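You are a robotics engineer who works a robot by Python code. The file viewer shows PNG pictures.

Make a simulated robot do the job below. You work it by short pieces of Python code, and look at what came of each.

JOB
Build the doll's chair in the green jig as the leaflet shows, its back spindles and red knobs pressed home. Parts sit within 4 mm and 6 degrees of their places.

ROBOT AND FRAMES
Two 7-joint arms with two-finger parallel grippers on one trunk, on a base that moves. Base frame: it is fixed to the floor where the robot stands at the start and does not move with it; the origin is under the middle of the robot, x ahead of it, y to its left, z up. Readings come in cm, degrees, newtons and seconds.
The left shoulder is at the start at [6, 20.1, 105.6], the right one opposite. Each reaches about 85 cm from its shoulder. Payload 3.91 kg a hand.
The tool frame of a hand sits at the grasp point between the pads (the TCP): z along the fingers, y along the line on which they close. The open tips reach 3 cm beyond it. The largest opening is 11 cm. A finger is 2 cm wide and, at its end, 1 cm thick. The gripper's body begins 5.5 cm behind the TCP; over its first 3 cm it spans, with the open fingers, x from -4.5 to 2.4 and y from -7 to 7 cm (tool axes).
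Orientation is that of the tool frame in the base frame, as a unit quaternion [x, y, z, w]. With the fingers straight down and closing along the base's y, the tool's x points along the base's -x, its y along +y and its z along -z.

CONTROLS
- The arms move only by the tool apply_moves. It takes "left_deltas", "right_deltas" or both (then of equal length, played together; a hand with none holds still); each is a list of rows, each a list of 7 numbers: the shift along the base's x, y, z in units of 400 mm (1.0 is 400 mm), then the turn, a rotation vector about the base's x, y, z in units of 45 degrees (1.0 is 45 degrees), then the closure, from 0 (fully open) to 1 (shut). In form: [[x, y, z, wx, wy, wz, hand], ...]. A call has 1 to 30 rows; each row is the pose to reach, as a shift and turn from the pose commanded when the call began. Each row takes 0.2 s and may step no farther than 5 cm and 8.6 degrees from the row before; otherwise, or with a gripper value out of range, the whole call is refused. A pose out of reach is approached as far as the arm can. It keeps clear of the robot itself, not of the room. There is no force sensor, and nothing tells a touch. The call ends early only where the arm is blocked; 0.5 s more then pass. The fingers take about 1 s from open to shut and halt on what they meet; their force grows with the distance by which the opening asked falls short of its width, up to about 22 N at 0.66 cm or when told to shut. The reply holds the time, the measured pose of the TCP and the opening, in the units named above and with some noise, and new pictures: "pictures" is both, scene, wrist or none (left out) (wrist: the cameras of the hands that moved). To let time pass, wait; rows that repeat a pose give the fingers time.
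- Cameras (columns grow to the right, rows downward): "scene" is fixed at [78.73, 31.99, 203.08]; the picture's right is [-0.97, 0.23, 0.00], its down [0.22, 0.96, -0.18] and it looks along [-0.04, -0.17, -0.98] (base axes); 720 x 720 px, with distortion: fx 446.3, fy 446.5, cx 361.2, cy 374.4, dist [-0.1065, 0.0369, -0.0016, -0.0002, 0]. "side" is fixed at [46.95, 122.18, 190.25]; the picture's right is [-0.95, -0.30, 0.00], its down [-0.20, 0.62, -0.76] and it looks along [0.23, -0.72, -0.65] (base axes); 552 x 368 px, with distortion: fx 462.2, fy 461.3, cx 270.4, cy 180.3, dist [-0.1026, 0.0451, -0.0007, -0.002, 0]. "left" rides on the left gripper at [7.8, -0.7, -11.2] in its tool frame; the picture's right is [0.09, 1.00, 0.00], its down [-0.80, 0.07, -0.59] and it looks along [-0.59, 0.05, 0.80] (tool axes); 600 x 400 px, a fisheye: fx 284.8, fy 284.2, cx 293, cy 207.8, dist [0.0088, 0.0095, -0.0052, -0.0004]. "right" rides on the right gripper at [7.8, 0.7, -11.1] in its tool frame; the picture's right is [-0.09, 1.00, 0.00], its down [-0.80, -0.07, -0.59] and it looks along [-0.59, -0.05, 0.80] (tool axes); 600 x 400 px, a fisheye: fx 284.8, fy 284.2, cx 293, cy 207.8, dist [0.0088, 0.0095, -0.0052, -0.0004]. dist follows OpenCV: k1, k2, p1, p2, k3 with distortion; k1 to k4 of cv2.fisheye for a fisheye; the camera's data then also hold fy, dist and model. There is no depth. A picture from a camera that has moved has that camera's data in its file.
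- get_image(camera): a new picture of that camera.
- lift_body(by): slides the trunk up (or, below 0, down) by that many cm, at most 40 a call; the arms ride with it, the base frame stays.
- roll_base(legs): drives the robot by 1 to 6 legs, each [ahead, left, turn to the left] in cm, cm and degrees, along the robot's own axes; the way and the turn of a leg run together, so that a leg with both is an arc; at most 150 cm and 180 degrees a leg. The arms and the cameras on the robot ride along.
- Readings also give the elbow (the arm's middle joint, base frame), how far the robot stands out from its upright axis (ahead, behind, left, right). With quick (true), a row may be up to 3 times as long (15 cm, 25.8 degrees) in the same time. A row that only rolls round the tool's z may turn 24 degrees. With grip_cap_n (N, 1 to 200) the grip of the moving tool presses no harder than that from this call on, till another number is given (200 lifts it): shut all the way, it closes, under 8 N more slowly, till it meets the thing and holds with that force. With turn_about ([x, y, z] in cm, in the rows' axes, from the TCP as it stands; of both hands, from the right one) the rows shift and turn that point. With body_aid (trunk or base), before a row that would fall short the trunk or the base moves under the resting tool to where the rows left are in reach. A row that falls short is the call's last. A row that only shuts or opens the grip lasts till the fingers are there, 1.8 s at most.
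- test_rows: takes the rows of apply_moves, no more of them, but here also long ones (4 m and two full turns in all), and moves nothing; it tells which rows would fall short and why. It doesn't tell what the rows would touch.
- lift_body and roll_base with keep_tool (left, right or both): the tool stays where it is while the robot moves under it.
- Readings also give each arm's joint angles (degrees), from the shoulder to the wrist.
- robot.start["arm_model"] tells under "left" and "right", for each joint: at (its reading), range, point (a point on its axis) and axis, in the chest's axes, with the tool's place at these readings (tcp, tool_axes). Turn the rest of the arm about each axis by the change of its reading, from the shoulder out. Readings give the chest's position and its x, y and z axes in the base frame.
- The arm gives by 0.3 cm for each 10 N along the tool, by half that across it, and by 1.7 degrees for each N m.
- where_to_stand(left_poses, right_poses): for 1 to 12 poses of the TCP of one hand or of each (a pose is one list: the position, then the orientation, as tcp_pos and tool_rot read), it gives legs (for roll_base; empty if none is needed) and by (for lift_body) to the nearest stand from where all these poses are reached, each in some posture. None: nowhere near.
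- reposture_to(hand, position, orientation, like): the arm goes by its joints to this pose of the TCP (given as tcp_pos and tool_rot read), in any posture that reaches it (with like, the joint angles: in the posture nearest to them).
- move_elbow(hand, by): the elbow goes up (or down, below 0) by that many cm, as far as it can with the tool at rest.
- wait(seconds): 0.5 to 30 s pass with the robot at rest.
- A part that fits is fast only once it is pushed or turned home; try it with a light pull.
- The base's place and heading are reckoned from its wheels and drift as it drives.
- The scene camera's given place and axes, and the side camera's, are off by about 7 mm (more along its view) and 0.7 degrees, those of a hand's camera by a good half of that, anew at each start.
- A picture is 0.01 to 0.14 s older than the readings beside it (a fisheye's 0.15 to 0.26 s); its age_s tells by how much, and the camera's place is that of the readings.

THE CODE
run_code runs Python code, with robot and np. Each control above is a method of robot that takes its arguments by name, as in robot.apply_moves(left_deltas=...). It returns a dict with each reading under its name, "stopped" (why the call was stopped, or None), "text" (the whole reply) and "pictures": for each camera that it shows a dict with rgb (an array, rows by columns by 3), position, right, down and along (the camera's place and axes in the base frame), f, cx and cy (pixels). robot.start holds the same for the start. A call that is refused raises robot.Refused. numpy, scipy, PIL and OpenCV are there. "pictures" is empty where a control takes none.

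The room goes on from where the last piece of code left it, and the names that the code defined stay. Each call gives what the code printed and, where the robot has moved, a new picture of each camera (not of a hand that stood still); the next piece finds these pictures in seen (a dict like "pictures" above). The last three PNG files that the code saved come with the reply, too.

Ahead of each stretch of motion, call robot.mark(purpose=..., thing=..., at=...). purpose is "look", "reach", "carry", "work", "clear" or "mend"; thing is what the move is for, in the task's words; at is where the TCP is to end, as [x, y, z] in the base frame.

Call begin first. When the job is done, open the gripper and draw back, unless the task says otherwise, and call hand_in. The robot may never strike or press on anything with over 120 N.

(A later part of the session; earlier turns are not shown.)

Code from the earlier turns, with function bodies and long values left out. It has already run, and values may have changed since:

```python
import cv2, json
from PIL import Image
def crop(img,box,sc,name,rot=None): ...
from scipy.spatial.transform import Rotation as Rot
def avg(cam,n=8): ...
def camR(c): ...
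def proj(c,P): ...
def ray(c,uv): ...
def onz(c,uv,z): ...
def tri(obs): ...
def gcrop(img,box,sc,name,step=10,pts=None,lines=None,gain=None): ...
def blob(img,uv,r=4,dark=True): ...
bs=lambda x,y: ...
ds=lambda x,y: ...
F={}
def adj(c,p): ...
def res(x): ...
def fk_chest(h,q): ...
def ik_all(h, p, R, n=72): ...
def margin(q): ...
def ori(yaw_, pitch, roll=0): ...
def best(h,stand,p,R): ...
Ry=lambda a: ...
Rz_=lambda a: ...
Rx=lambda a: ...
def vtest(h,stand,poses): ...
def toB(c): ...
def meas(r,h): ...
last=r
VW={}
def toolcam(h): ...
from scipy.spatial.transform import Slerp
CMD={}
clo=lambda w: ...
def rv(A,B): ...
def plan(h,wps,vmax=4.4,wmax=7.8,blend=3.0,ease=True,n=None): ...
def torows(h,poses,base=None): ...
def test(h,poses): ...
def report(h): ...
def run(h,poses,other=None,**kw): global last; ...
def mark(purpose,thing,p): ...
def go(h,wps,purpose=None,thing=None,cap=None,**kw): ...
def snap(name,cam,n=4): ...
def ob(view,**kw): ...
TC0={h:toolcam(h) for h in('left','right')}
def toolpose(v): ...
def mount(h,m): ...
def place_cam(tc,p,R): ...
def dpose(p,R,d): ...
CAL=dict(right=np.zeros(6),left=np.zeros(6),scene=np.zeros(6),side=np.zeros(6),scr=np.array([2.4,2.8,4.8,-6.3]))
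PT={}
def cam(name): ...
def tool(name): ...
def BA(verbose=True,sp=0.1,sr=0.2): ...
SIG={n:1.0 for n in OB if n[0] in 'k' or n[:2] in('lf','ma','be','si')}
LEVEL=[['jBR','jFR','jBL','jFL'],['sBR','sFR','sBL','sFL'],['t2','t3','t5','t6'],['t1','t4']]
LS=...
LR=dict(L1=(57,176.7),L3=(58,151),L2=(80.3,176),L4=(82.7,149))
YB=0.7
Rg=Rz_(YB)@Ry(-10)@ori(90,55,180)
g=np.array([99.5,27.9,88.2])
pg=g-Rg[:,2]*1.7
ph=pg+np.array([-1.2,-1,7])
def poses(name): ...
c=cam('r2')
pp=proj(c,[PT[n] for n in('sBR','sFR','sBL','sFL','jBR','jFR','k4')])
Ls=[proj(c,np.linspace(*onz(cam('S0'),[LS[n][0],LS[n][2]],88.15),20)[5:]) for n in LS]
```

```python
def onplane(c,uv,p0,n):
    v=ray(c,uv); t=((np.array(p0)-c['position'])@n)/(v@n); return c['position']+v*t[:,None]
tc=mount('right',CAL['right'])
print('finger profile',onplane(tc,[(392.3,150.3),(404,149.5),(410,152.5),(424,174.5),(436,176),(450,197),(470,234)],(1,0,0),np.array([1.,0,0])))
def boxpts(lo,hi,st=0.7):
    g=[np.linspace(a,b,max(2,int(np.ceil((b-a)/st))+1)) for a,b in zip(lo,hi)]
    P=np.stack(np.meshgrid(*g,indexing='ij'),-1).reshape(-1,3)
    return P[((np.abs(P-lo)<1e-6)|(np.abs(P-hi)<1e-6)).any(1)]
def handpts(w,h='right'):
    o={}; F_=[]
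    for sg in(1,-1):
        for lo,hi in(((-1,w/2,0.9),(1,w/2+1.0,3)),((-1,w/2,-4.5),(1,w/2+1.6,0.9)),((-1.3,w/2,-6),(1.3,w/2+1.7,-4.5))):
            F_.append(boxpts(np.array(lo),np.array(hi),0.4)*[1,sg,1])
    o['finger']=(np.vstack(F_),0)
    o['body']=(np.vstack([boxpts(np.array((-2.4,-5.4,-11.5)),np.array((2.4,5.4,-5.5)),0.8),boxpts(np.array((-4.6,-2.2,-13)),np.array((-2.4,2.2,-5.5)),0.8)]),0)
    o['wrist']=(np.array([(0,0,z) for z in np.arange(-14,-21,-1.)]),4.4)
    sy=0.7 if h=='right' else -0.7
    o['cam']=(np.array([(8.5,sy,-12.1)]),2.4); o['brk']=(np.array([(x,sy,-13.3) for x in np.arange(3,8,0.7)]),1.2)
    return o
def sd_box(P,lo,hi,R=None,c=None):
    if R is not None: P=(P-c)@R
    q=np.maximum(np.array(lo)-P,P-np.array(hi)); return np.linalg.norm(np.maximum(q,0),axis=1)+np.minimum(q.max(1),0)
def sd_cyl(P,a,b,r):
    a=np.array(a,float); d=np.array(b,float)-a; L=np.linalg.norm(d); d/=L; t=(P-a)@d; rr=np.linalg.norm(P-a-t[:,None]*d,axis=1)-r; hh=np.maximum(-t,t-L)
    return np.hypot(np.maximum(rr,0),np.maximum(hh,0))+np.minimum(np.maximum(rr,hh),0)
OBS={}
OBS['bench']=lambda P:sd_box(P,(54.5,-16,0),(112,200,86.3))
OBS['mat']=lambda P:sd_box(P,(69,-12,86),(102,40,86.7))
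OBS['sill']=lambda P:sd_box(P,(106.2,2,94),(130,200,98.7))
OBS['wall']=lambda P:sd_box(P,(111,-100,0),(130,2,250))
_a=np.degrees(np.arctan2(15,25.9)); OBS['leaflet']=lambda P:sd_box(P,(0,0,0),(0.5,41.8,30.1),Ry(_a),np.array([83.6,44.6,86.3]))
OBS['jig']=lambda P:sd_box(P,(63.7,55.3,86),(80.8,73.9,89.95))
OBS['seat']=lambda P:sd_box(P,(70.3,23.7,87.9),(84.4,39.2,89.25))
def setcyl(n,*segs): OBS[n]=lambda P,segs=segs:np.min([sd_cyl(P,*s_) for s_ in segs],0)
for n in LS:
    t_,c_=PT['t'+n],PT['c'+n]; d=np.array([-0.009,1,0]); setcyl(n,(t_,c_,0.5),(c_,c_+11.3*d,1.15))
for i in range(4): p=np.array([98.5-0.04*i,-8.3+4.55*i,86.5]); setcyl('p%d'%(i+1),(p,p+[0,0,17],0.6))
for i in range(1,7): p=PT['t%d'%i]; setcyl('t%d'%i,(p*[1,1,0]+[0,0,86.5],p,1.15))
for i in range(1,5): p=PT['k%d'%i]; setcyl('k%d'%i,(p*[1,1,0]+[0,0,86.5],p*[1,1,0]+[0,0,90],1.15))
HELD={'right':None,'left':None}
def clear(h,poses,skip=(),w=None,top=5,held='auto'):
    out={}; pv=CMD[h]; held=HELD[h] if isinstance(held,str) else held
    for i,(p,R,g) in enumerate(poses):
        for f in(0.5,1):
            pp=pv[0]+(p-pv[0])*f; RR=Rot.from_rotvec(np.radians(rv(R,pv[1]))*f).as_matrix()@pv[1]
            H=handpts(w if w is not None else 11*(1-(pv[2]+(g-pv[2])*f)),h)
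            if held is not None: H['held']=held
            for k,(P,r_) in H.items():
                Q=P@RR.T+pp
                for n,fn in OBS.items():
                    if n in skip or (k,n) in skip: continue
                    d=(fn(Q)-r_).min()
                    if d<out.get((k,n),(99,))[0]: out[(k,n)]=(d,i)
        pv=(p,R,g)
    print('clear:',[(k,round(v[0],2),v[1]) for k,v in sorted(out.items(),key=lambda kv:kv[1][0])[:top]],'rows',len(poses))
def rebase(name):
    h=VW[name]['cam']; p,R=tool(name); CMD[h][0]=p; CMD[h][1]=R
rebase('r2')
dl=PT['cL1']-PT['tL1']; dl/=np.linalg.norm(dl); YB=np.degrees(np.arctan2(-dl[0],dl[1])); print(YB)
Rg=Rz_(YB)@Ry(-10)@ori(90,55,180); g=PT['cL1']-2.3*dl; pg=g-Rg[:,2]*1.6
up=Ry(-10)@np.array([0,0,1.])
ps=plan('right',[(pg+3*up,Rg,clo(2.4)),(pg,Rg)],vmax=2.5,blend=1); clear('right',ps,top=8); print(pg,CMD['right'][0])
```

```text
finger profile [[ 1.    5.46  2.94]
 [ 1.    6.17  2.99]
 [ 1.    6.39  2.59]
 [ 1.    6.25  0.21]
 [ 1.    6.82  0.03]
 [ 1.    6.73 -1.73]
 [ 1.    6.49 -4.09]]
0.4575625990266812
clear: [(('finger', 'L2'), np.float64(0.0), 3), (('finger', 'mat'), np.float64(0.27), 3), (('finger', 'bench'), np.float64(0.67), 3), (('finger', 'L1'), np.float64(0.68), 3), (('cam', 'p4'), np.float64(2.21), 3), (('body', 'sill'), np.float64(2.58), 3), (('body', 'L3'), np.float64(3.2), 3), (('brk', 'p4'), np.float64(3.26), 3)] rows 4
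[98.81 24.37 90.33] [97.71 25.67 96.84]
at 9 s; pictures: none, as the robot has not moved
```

```python
def handpts(w,h='right'):
    o={}; F_=[]
    for sg in(1,-1):
        for lo,hi in(((-1,w/2,0.2),(1,w/2+1.0,3)),((-1,w/2,-4.5),(1,w/2+1.4,0.2)),((-1.3,w/2,-6),(1.3,w/2+1.5,-4.5))):
            F_.append(boxpts(np.array(lo),np.array(hi),0.4)*[1,sg,1])
    o['finger']=(np.vstack(F_),0)
    o['body']=(np.vstack([boxpts(np.array((-2.4,-5.6,-11.5)),np.array((2.4,5.6,-5.5)),0.8),boxpts(np.array((-4.6,-2.2,-13)),np.array((-2.4,2.2,-5.5)),0.8)]),0)
    o['wrist']=(np.array([(0,0,z) for z in np.arange(-14,-21,-1.)]),4.4)
    sy=0.7 if h=='right' else -0.7
    o['cam']=(np.array([(8.5,sy,-12.1)]),2.4); o['brk']=(np.array([(x,sy,-13.3) for x in np.arange(3,8,0.7)]),1.2)
    return o
def grip(h,g,cap=None):
    p,R,_=CMD[h]; return run(h,[(p,R,g)],**({'grip_cap_n':cap} if cap else {}))
g=PT['cL1']-2.5*dl; pg=g-Rg[:,2]*1.85
ps=plan('right',[(pg+3*up,Rg,clo(2.3)),(pg,Rg)],vmax=2.5,blend=1); clear('right',ps,top=5)
mark('reach','long leg',pg); run('right',ps)
c=snap('r3','right',2); poses('r3')
gcrop(c['rgb'],(200,0,440,260),4,'a.png')
```

```text
clear: [(('finger', 'L2'), np.float64(0.39), 3), (('finger', 'mat'), np.float64(0.48), 3), (('finger', 'L1'), np.float64(0.65), 3), (('finger', 'bench'), np.float64(0.88), 3), (('cam', 'p4'), np.float64(1.88), 3)] rows 4
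right t 9.9 tcp [98.9  24.07 90.5 ] err [ 0.13  0.05 -0.03] [-0.14  0.09  0.23] open 2.3 q [45.9, 58.6, -1.7, 41.2, 26.1, 67.0, -117.0] stopped None
r3 read-cmd [ 0.13  0.05 -0.03] [-0.14  0.09  0.23] cam-cmd [-0.03  0.24 -0.05] [-0.1   0.03  0.21]
at 10 s; pictures: scene, right, side, a.png
```

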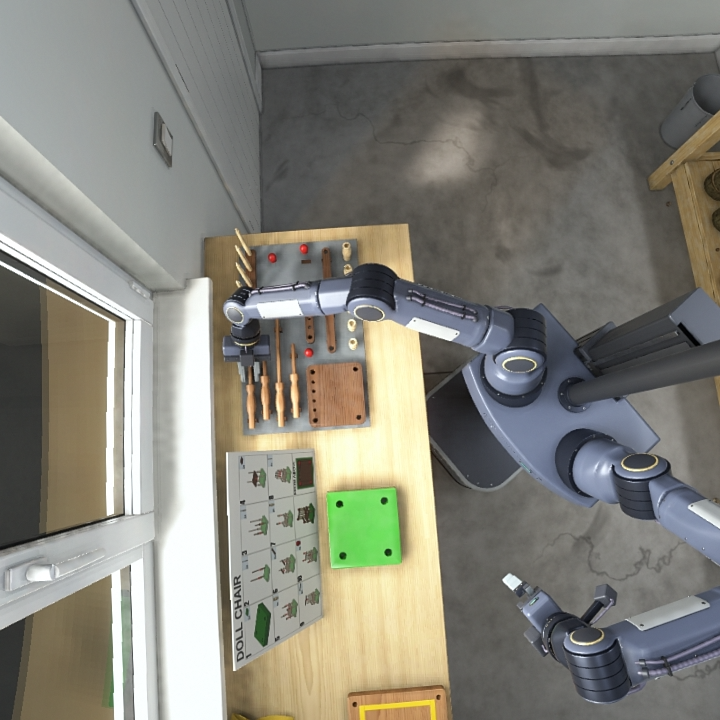

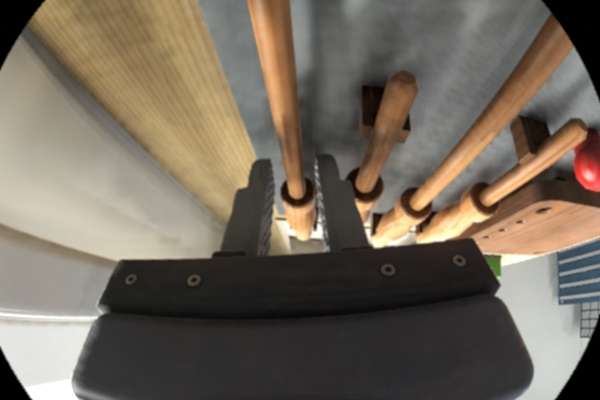

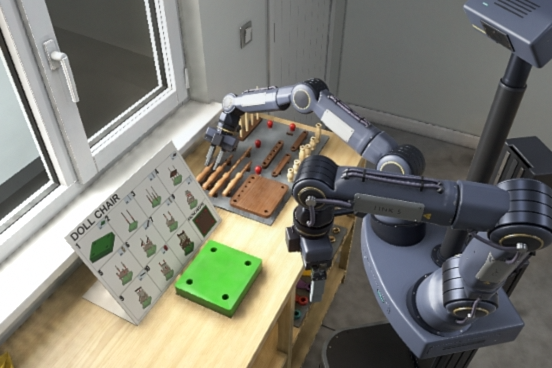

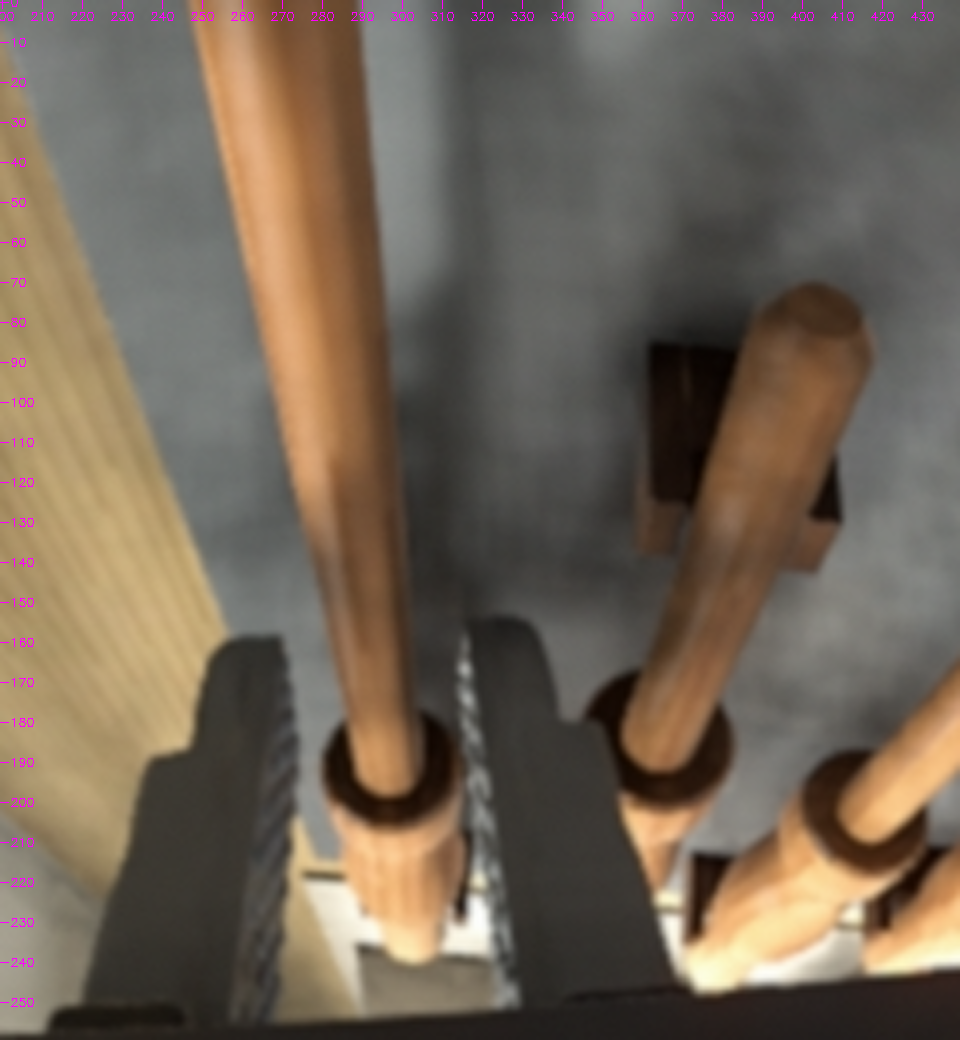

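```python
grip('right',1.0)
c=snap('r4','right',2)
dT=np.array([-np.cos(np.radians(35)),0,np.sin(np.radians(35))]); g0=np.array([0,0,1.85])
def legpts(g0,dT,sc,Lpin):
    t=np.arange(-(Lpin-sc),sc+11.35-1.0,0.7); return (g0+t[:,None]*dT,np.where(t>sc-0.5,1.15,0.5))
HELD['right']=legpts(g0,dT,2.5,17.05); L1obs=OBS.pop('L1')
def slerp(A,B,f): return Slerp([0,1],Rot.from_matrix([A,B]))(f).as_matrix()
Rp=ori(45,35); foot=g0+13.85*dT
phov=PT['jBL']+[0,0,2.5]-Rp@foot; print(phov)
p0,R0g=CMD['right'][:2]
wps=[(p0+4*up,R0g),(p0+[-7,3,14],slerp(R0g,Rp,0.1)),((80,45,113),slerp(R0g,Rp,0.65)),(phov+[-1,-3,4],Rp),(phov,Rp)]
ps=plan('right',wps,blend=2.5); clear('right',ps[2:],w=1.0,top=8); print(test('right',ps))
print([np.round(R@dT,2).tolist() for p,R,_ in ps[::4]])
```

```text
right t 10.7 tcp [98.76 24.11 90.39] err [-0.01  0.09 -0.14] [-0.33 -0.37  0.24] open 0.91 q [46.0, 58.3, -1.6, 41.8, 26.2, 66.4, -117.5] stopped None
[ 76.57  69.77 107.33]
clear: [(('finger', 'L2'), np.float64(1.78), 0), (('held', 'L2'), np.float64(2.27), 0), (('held', 'jig'), np.float64(2.42), 20), (('held', 'leaflet'), np.float64(3.12), 2), (('cam', 'p4'), np.float64(3.24), 0), (('held', 'L3'), np.float64(4.22), 0), (('finger', 'L3'), np.float64(4.34), 0), (('brk', 'p4'), np.float64(4.41), 0)] rows 21
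every row is in reach
[[-0.01, 1.0, -0.0], [-0.21, 0.97, -0.14], [-0.43, 0.8, -0.42], [-0.47, 0.54, -0.7], [-0.32, 0.25, -0.91], [-0.03, 0.02, -1.0]]
at 11 s; pictures: scene, right, side
```

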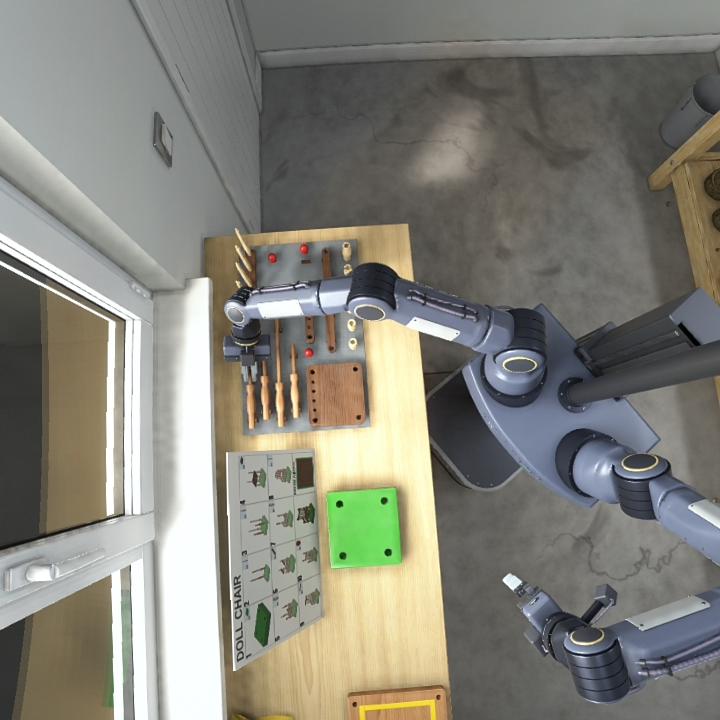

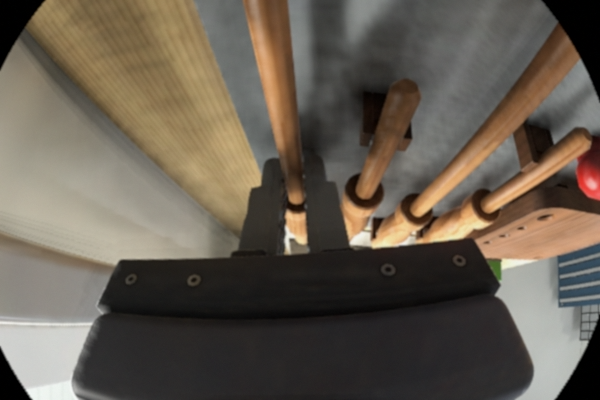

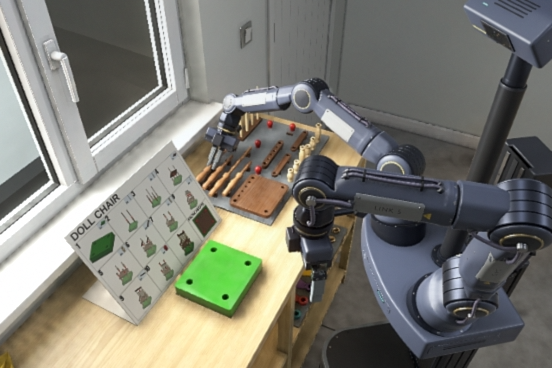

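```python
poses('r3'); poses('r4')
a=VW['r3']['rgb']; b=VW['r4']['rgb']
ga,gb=[cv2.cvtColor(x,cv2.COLOR_RGB2GRAY) for x in(a,b)]
def track(ga,gb,pts,win=21):
    p=np.array(pts,np.float32).reshape(-1,1,2); q,st,_=cv2.calcOpticalFlowPyrLK(ga,gb,p,None,winSize=(win,win),maxLevel=2); return q.reshape(-1,2)
pts=[(402,78),(366,90),(520,125),(577,128),(545,210),(575,255),(590,290),(495,265),(30,260),(100,100),(365,185),(415,203),(485,197),(130,279)]
print(np.c_[pts,track(ga,gb,pts)-pts])
Image.fromarray(cv2.resize(np.dstack([ga,gb,gb]),None,fx=2,fy=2)).save('a.png')
gcrop(b,(240,110,360,260),7,'b.png')
```

```text
r3 read-cmd [ 0.13  0.05 -0.03] [-0.14  0.09  0.23] cam-cmd [-0.03  0.24 -0.05] [-0.1   0.03  0.21]
r4 read-cmd [-0.01  0.09 -0.14] [-0.33 -0.37  0.24] cam-cmd [ 0.03  0.23 -0.12] [-0.15 -0.36  0.16]
[[402.    78.     1.95   9.13]
 [366.    90.    -5.35   4.52]
 [520.   125.     3.55   8.38]
 [577.   128.     4.3    9.12]
 [545.   210.     1.21   7.12]
 [575.   255.     7.18   0.95]
 [590.   290.    -0.66   2.9 ]
 [495.   265.     0.5    3.26]
 [ 30.   260.    -6.9    5.67]
 [100.   100.    -4.72  -0.19]
 [365.   185.     0.16   6.58]
 [415.   203.     0.71   6.5 ]
 [485.   197.     1.13   7.29]
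 [130.   279.     0.02  -0.  ]]
at 11 s; pictures: a.png, b.png
```

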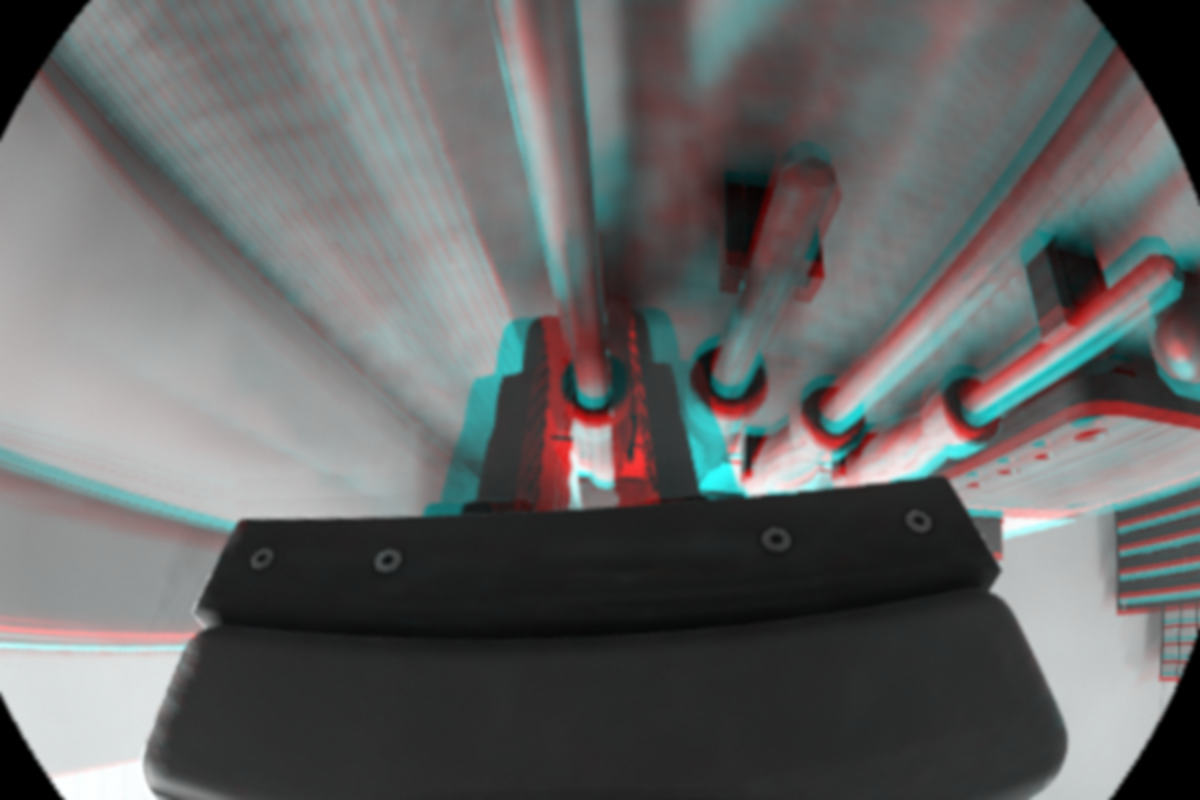

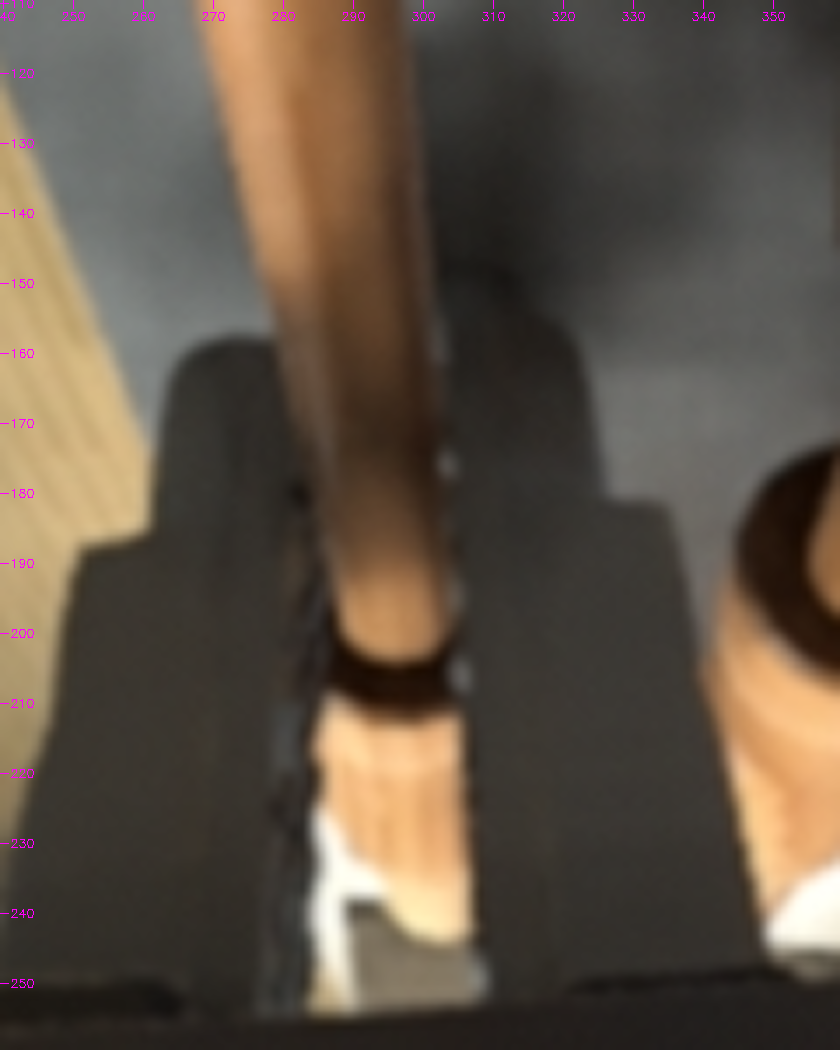

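```python
def settle():
    global last
    last=robot.wait(seconds=0.5)
def look(name,h='right',n=3):
    settle(); c=snap(name,h,n); poses(name); return cam(name)
mark('carry','long leg',phov); run('right',ps)
c=look('r5')
pp=proj(c,[PT[n] for n in('jBR','jFR','jBL','jFL','lfBR','lfBL')]); print(pp)
gcrop(c['rgb'],(0,0,600,300),2.5,'a.png',pts=pp,step=20)
gcrop(c['rgb'],(240,130,360,260),7,'b.png',pts=pp)
```

```text
right t 16.4 tcp [ 76.72  69.69 107.24] err [ 0.15 -0.08 -0.09] [-0.35 -0.02  0.33] open 0.91 q [-48.0, 49.8, -48.1, 94.0, -65.1, -8.5, -102.5] stopped None
r5 read-cmd [ 0.13 -0.06 -0.1 ] [-0.31 -0.    0.47] cam-cmd [-0.04  0.14 -0.14] [-0.38  0.16  0.48]
[[392.47 317.18]
 [322.5  395.5 ]
 [303.94 243.08]
 [234.69 318.41]
 [486.38 340.9 ]
 [249.75 142.29]]
at 17 s; pictures: scene, right, side, a.png, b.png
```

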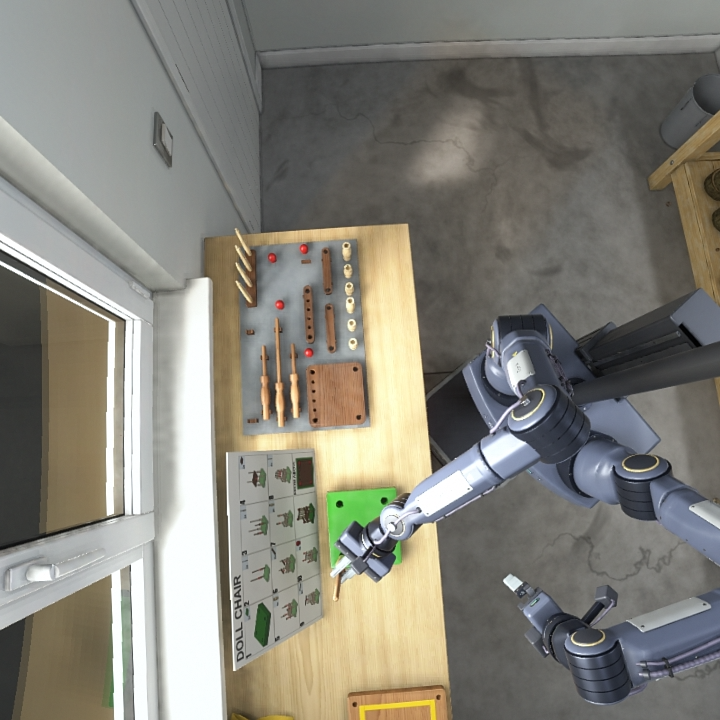

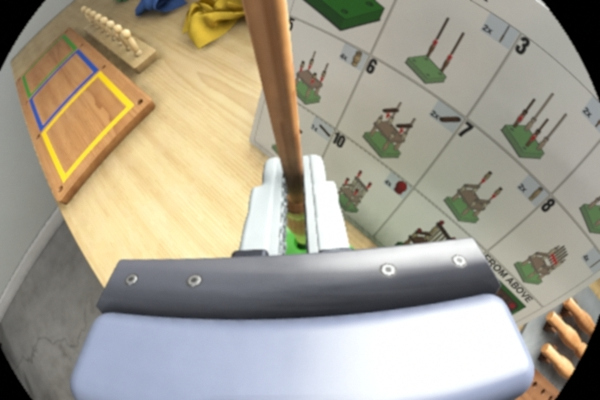

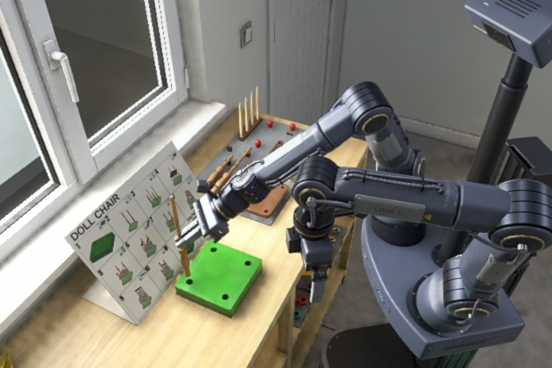

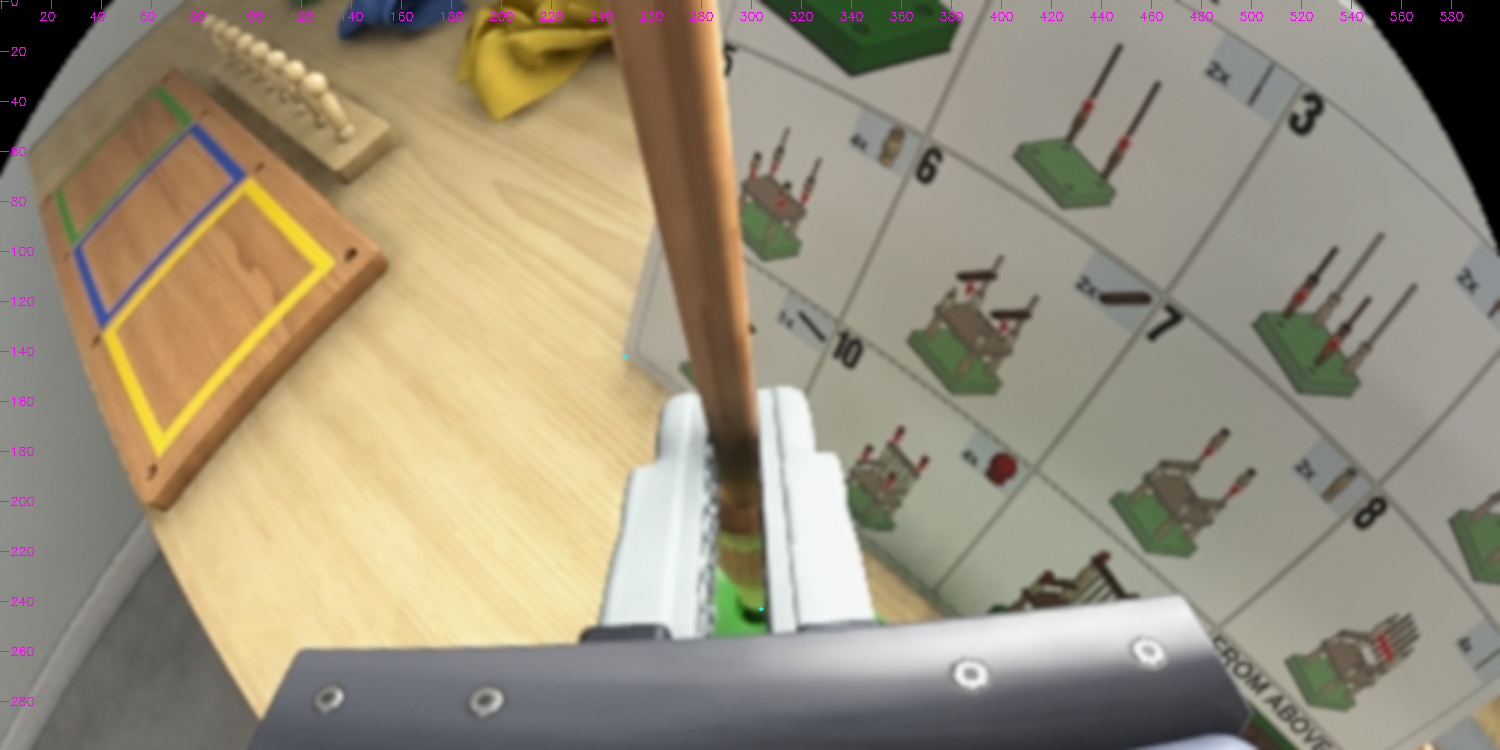

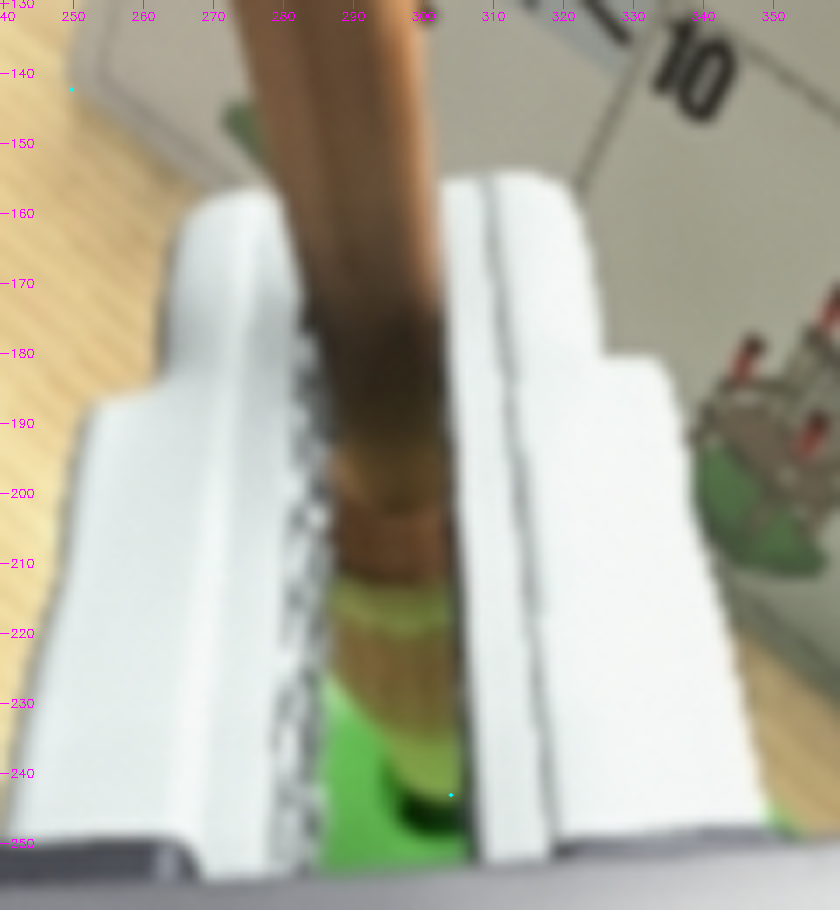

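```python
def circ(p,r_,n=(0,0,1),N=40):
    n=np.array(n,float); n/=np.linalg.norm(n); a=np.cross(n,[0.3,0.9,0.1]); a/=np.linalg.norm(a); b=np.cross(n,a); t=np.linspace(0,2*np.pi,N)
    return np.array(p)+r_*(np.cos(t)[:,None]*a+np.sin(t)[:,None]*b)
snap('l2','left',3); snap('D2','side',4); snap('S2','scene',4)
p,R=tool('r5'); ft=p+R@foot; print(ft,PT['jBL'],R@dT)
def ov(name,curves,sc,pad=15,fn=None,gain=None,step=10):
    c=cam(name); Ls=[proj(c,x) for x in curves]; A=np.vstack(Ls); box=(A[:,0].min()-pad,A[:,1].min()-pad,A[:,0].max()+pad,A[:,1].max()+pad)
    return gcrop(c['rgb'],box,sc,fn,lines=Ls,gain=gain,step=step)
cv=[circ(PT['jBL'],0.9),circ(ft,0.78)]
ov('r5',cv,16,fn='a.png',step=5)
cv2_=cv+[np.array([ft,ft-28.4*R@dT])]
ov('D2',cv2_,8,fn='b.png')
gcrop(VW['l2']['rgb'],(60,90,260,290),5,'c.png',lines=[proj(cam('l2'),x) for x in cv2_])
```

```text
[77.66 70.8  92.29] [77.64 70.84 89.92] [-0.   -0.01 -1.  ]
at 17 s; pictures: a.png, b.png, c.png
```

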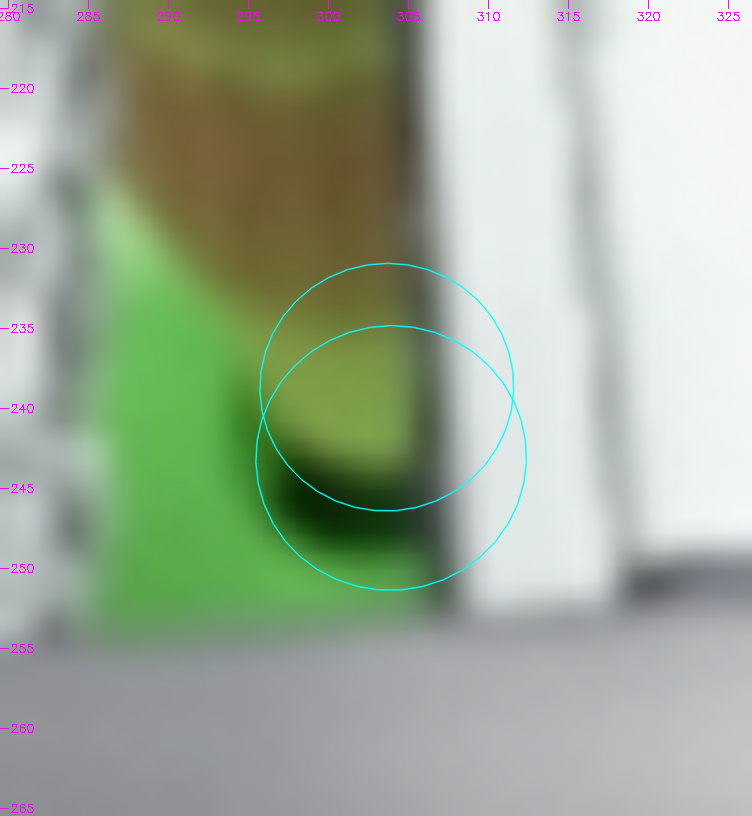

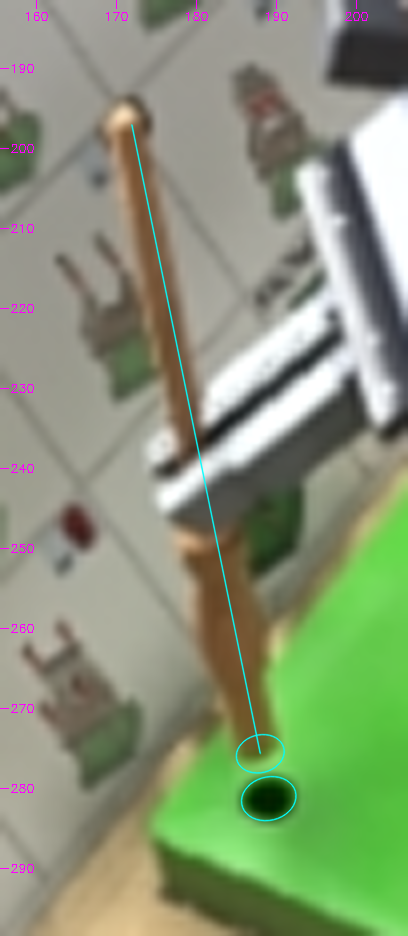

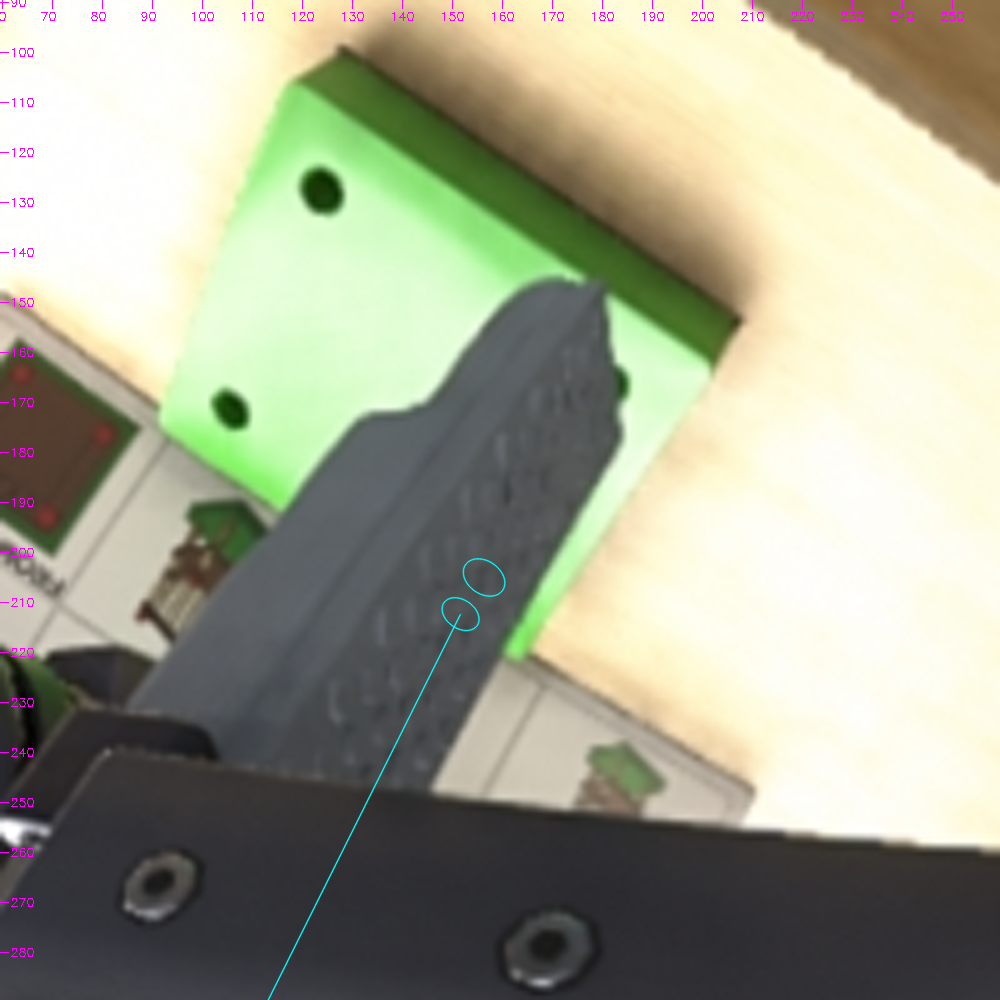

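```python
def campose(h,pc,R): return np.array(pc)-R@mount(h,CAL[h])['position']
rebase('l2')
Ro=ori(-52,50,180); po=campose('left',(52,90.6,121),Ro); print(po)
ps=plan('left',[((po+CMD['left'][0])/2+[-3,3,0],slerp(CMD['left'][1],Ro,0.5)),(po,Ro)]); clear('left',ps); print(test('left',ps))
cc=place_cam(mount('left',CAL['left']),po,Ro)
print(proj(cc,[PT[n]+[0,0,z] for z in(0,26) for n in('jBR','jFR','jBL','jFL')]))
```

```text
[ 59.4   81.62 117.95]
clear: [(('finger', 'jig'), np.float64(26.5), 13), (('finger', 'bench'), np.float64(28.7), 12), (('finger', 'leaflet'), np.float64(30.11), 13), (('cam', 'bench'), np.float64(33.34), 13), (('body', 'jig'), np.float64(33.76), 13)] rows 14
every row is in reach
[[290.04  90.77]
 [237.39  63.02]
 [344.02  58.3 ]
 [288.43  17.84]
 [279.16 239.48]
 [210.45 227.52]
 [346.58 233.01]
 [269.5  215.98]]
at 17 s; pictures: scene, side
```

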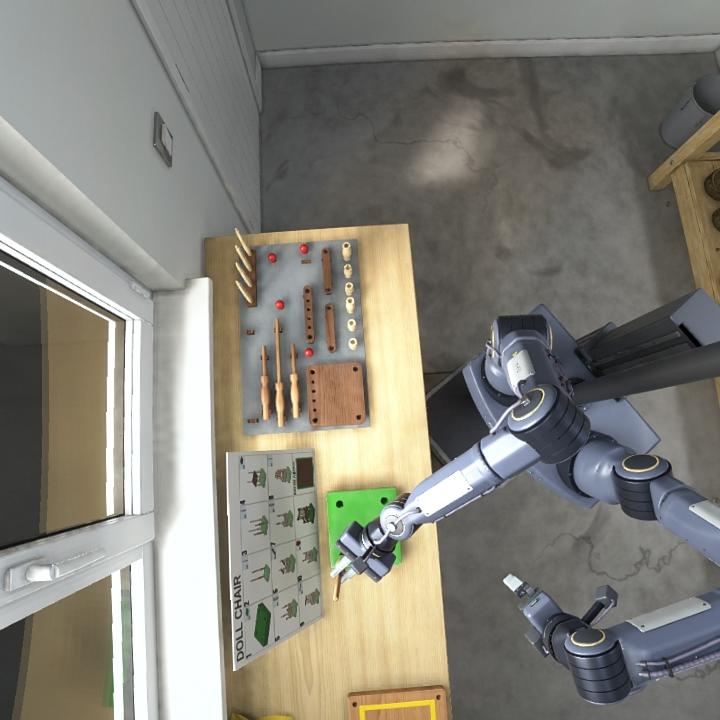

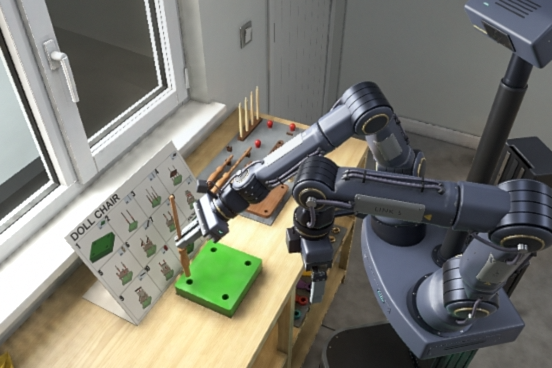

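```python
mark('look','long leg in the green jig',po); run('left',ps)
c=look('l3','left',4); snap('r6','right',3); poses('r6')
cv=[circ(PT[n],0.9) for n in('jBR','jFR','jBL','jFL')]+[circ(ft,0.78),np.array([ft,ft-28.4*R@dT])]
im=gcrop(c['rgb'],(180,0,420,260),5,'a.png',lines=[proj(c,x) for x in cv])
```

```text
left t 20.8 tcp [ 59.38  81.57 117.92] err [-0.02 -0.06 -0.03] [-0.31 -0.1   0.22] open 10.97 q [7.0, 37.8, 19.6, 59.5, 7.9, 80.0, -80.8] stopped None
l3 read-cmd [-0.01 -0.04 -0.03] [-0.31 -0.1   0.22] cam-cmd [-0.22 -0.26 -0.06] [-0.33 -0.11  0.08]
r6 read-cmd [ 0.21  0.19 -0.11] [-0.35 -0.02  0.33] cam-cmd [ 0.15  0.1  -0.15] [-0.44  0.09  0.46]
at 21 s; pictures: scene, left, side, a.png
```

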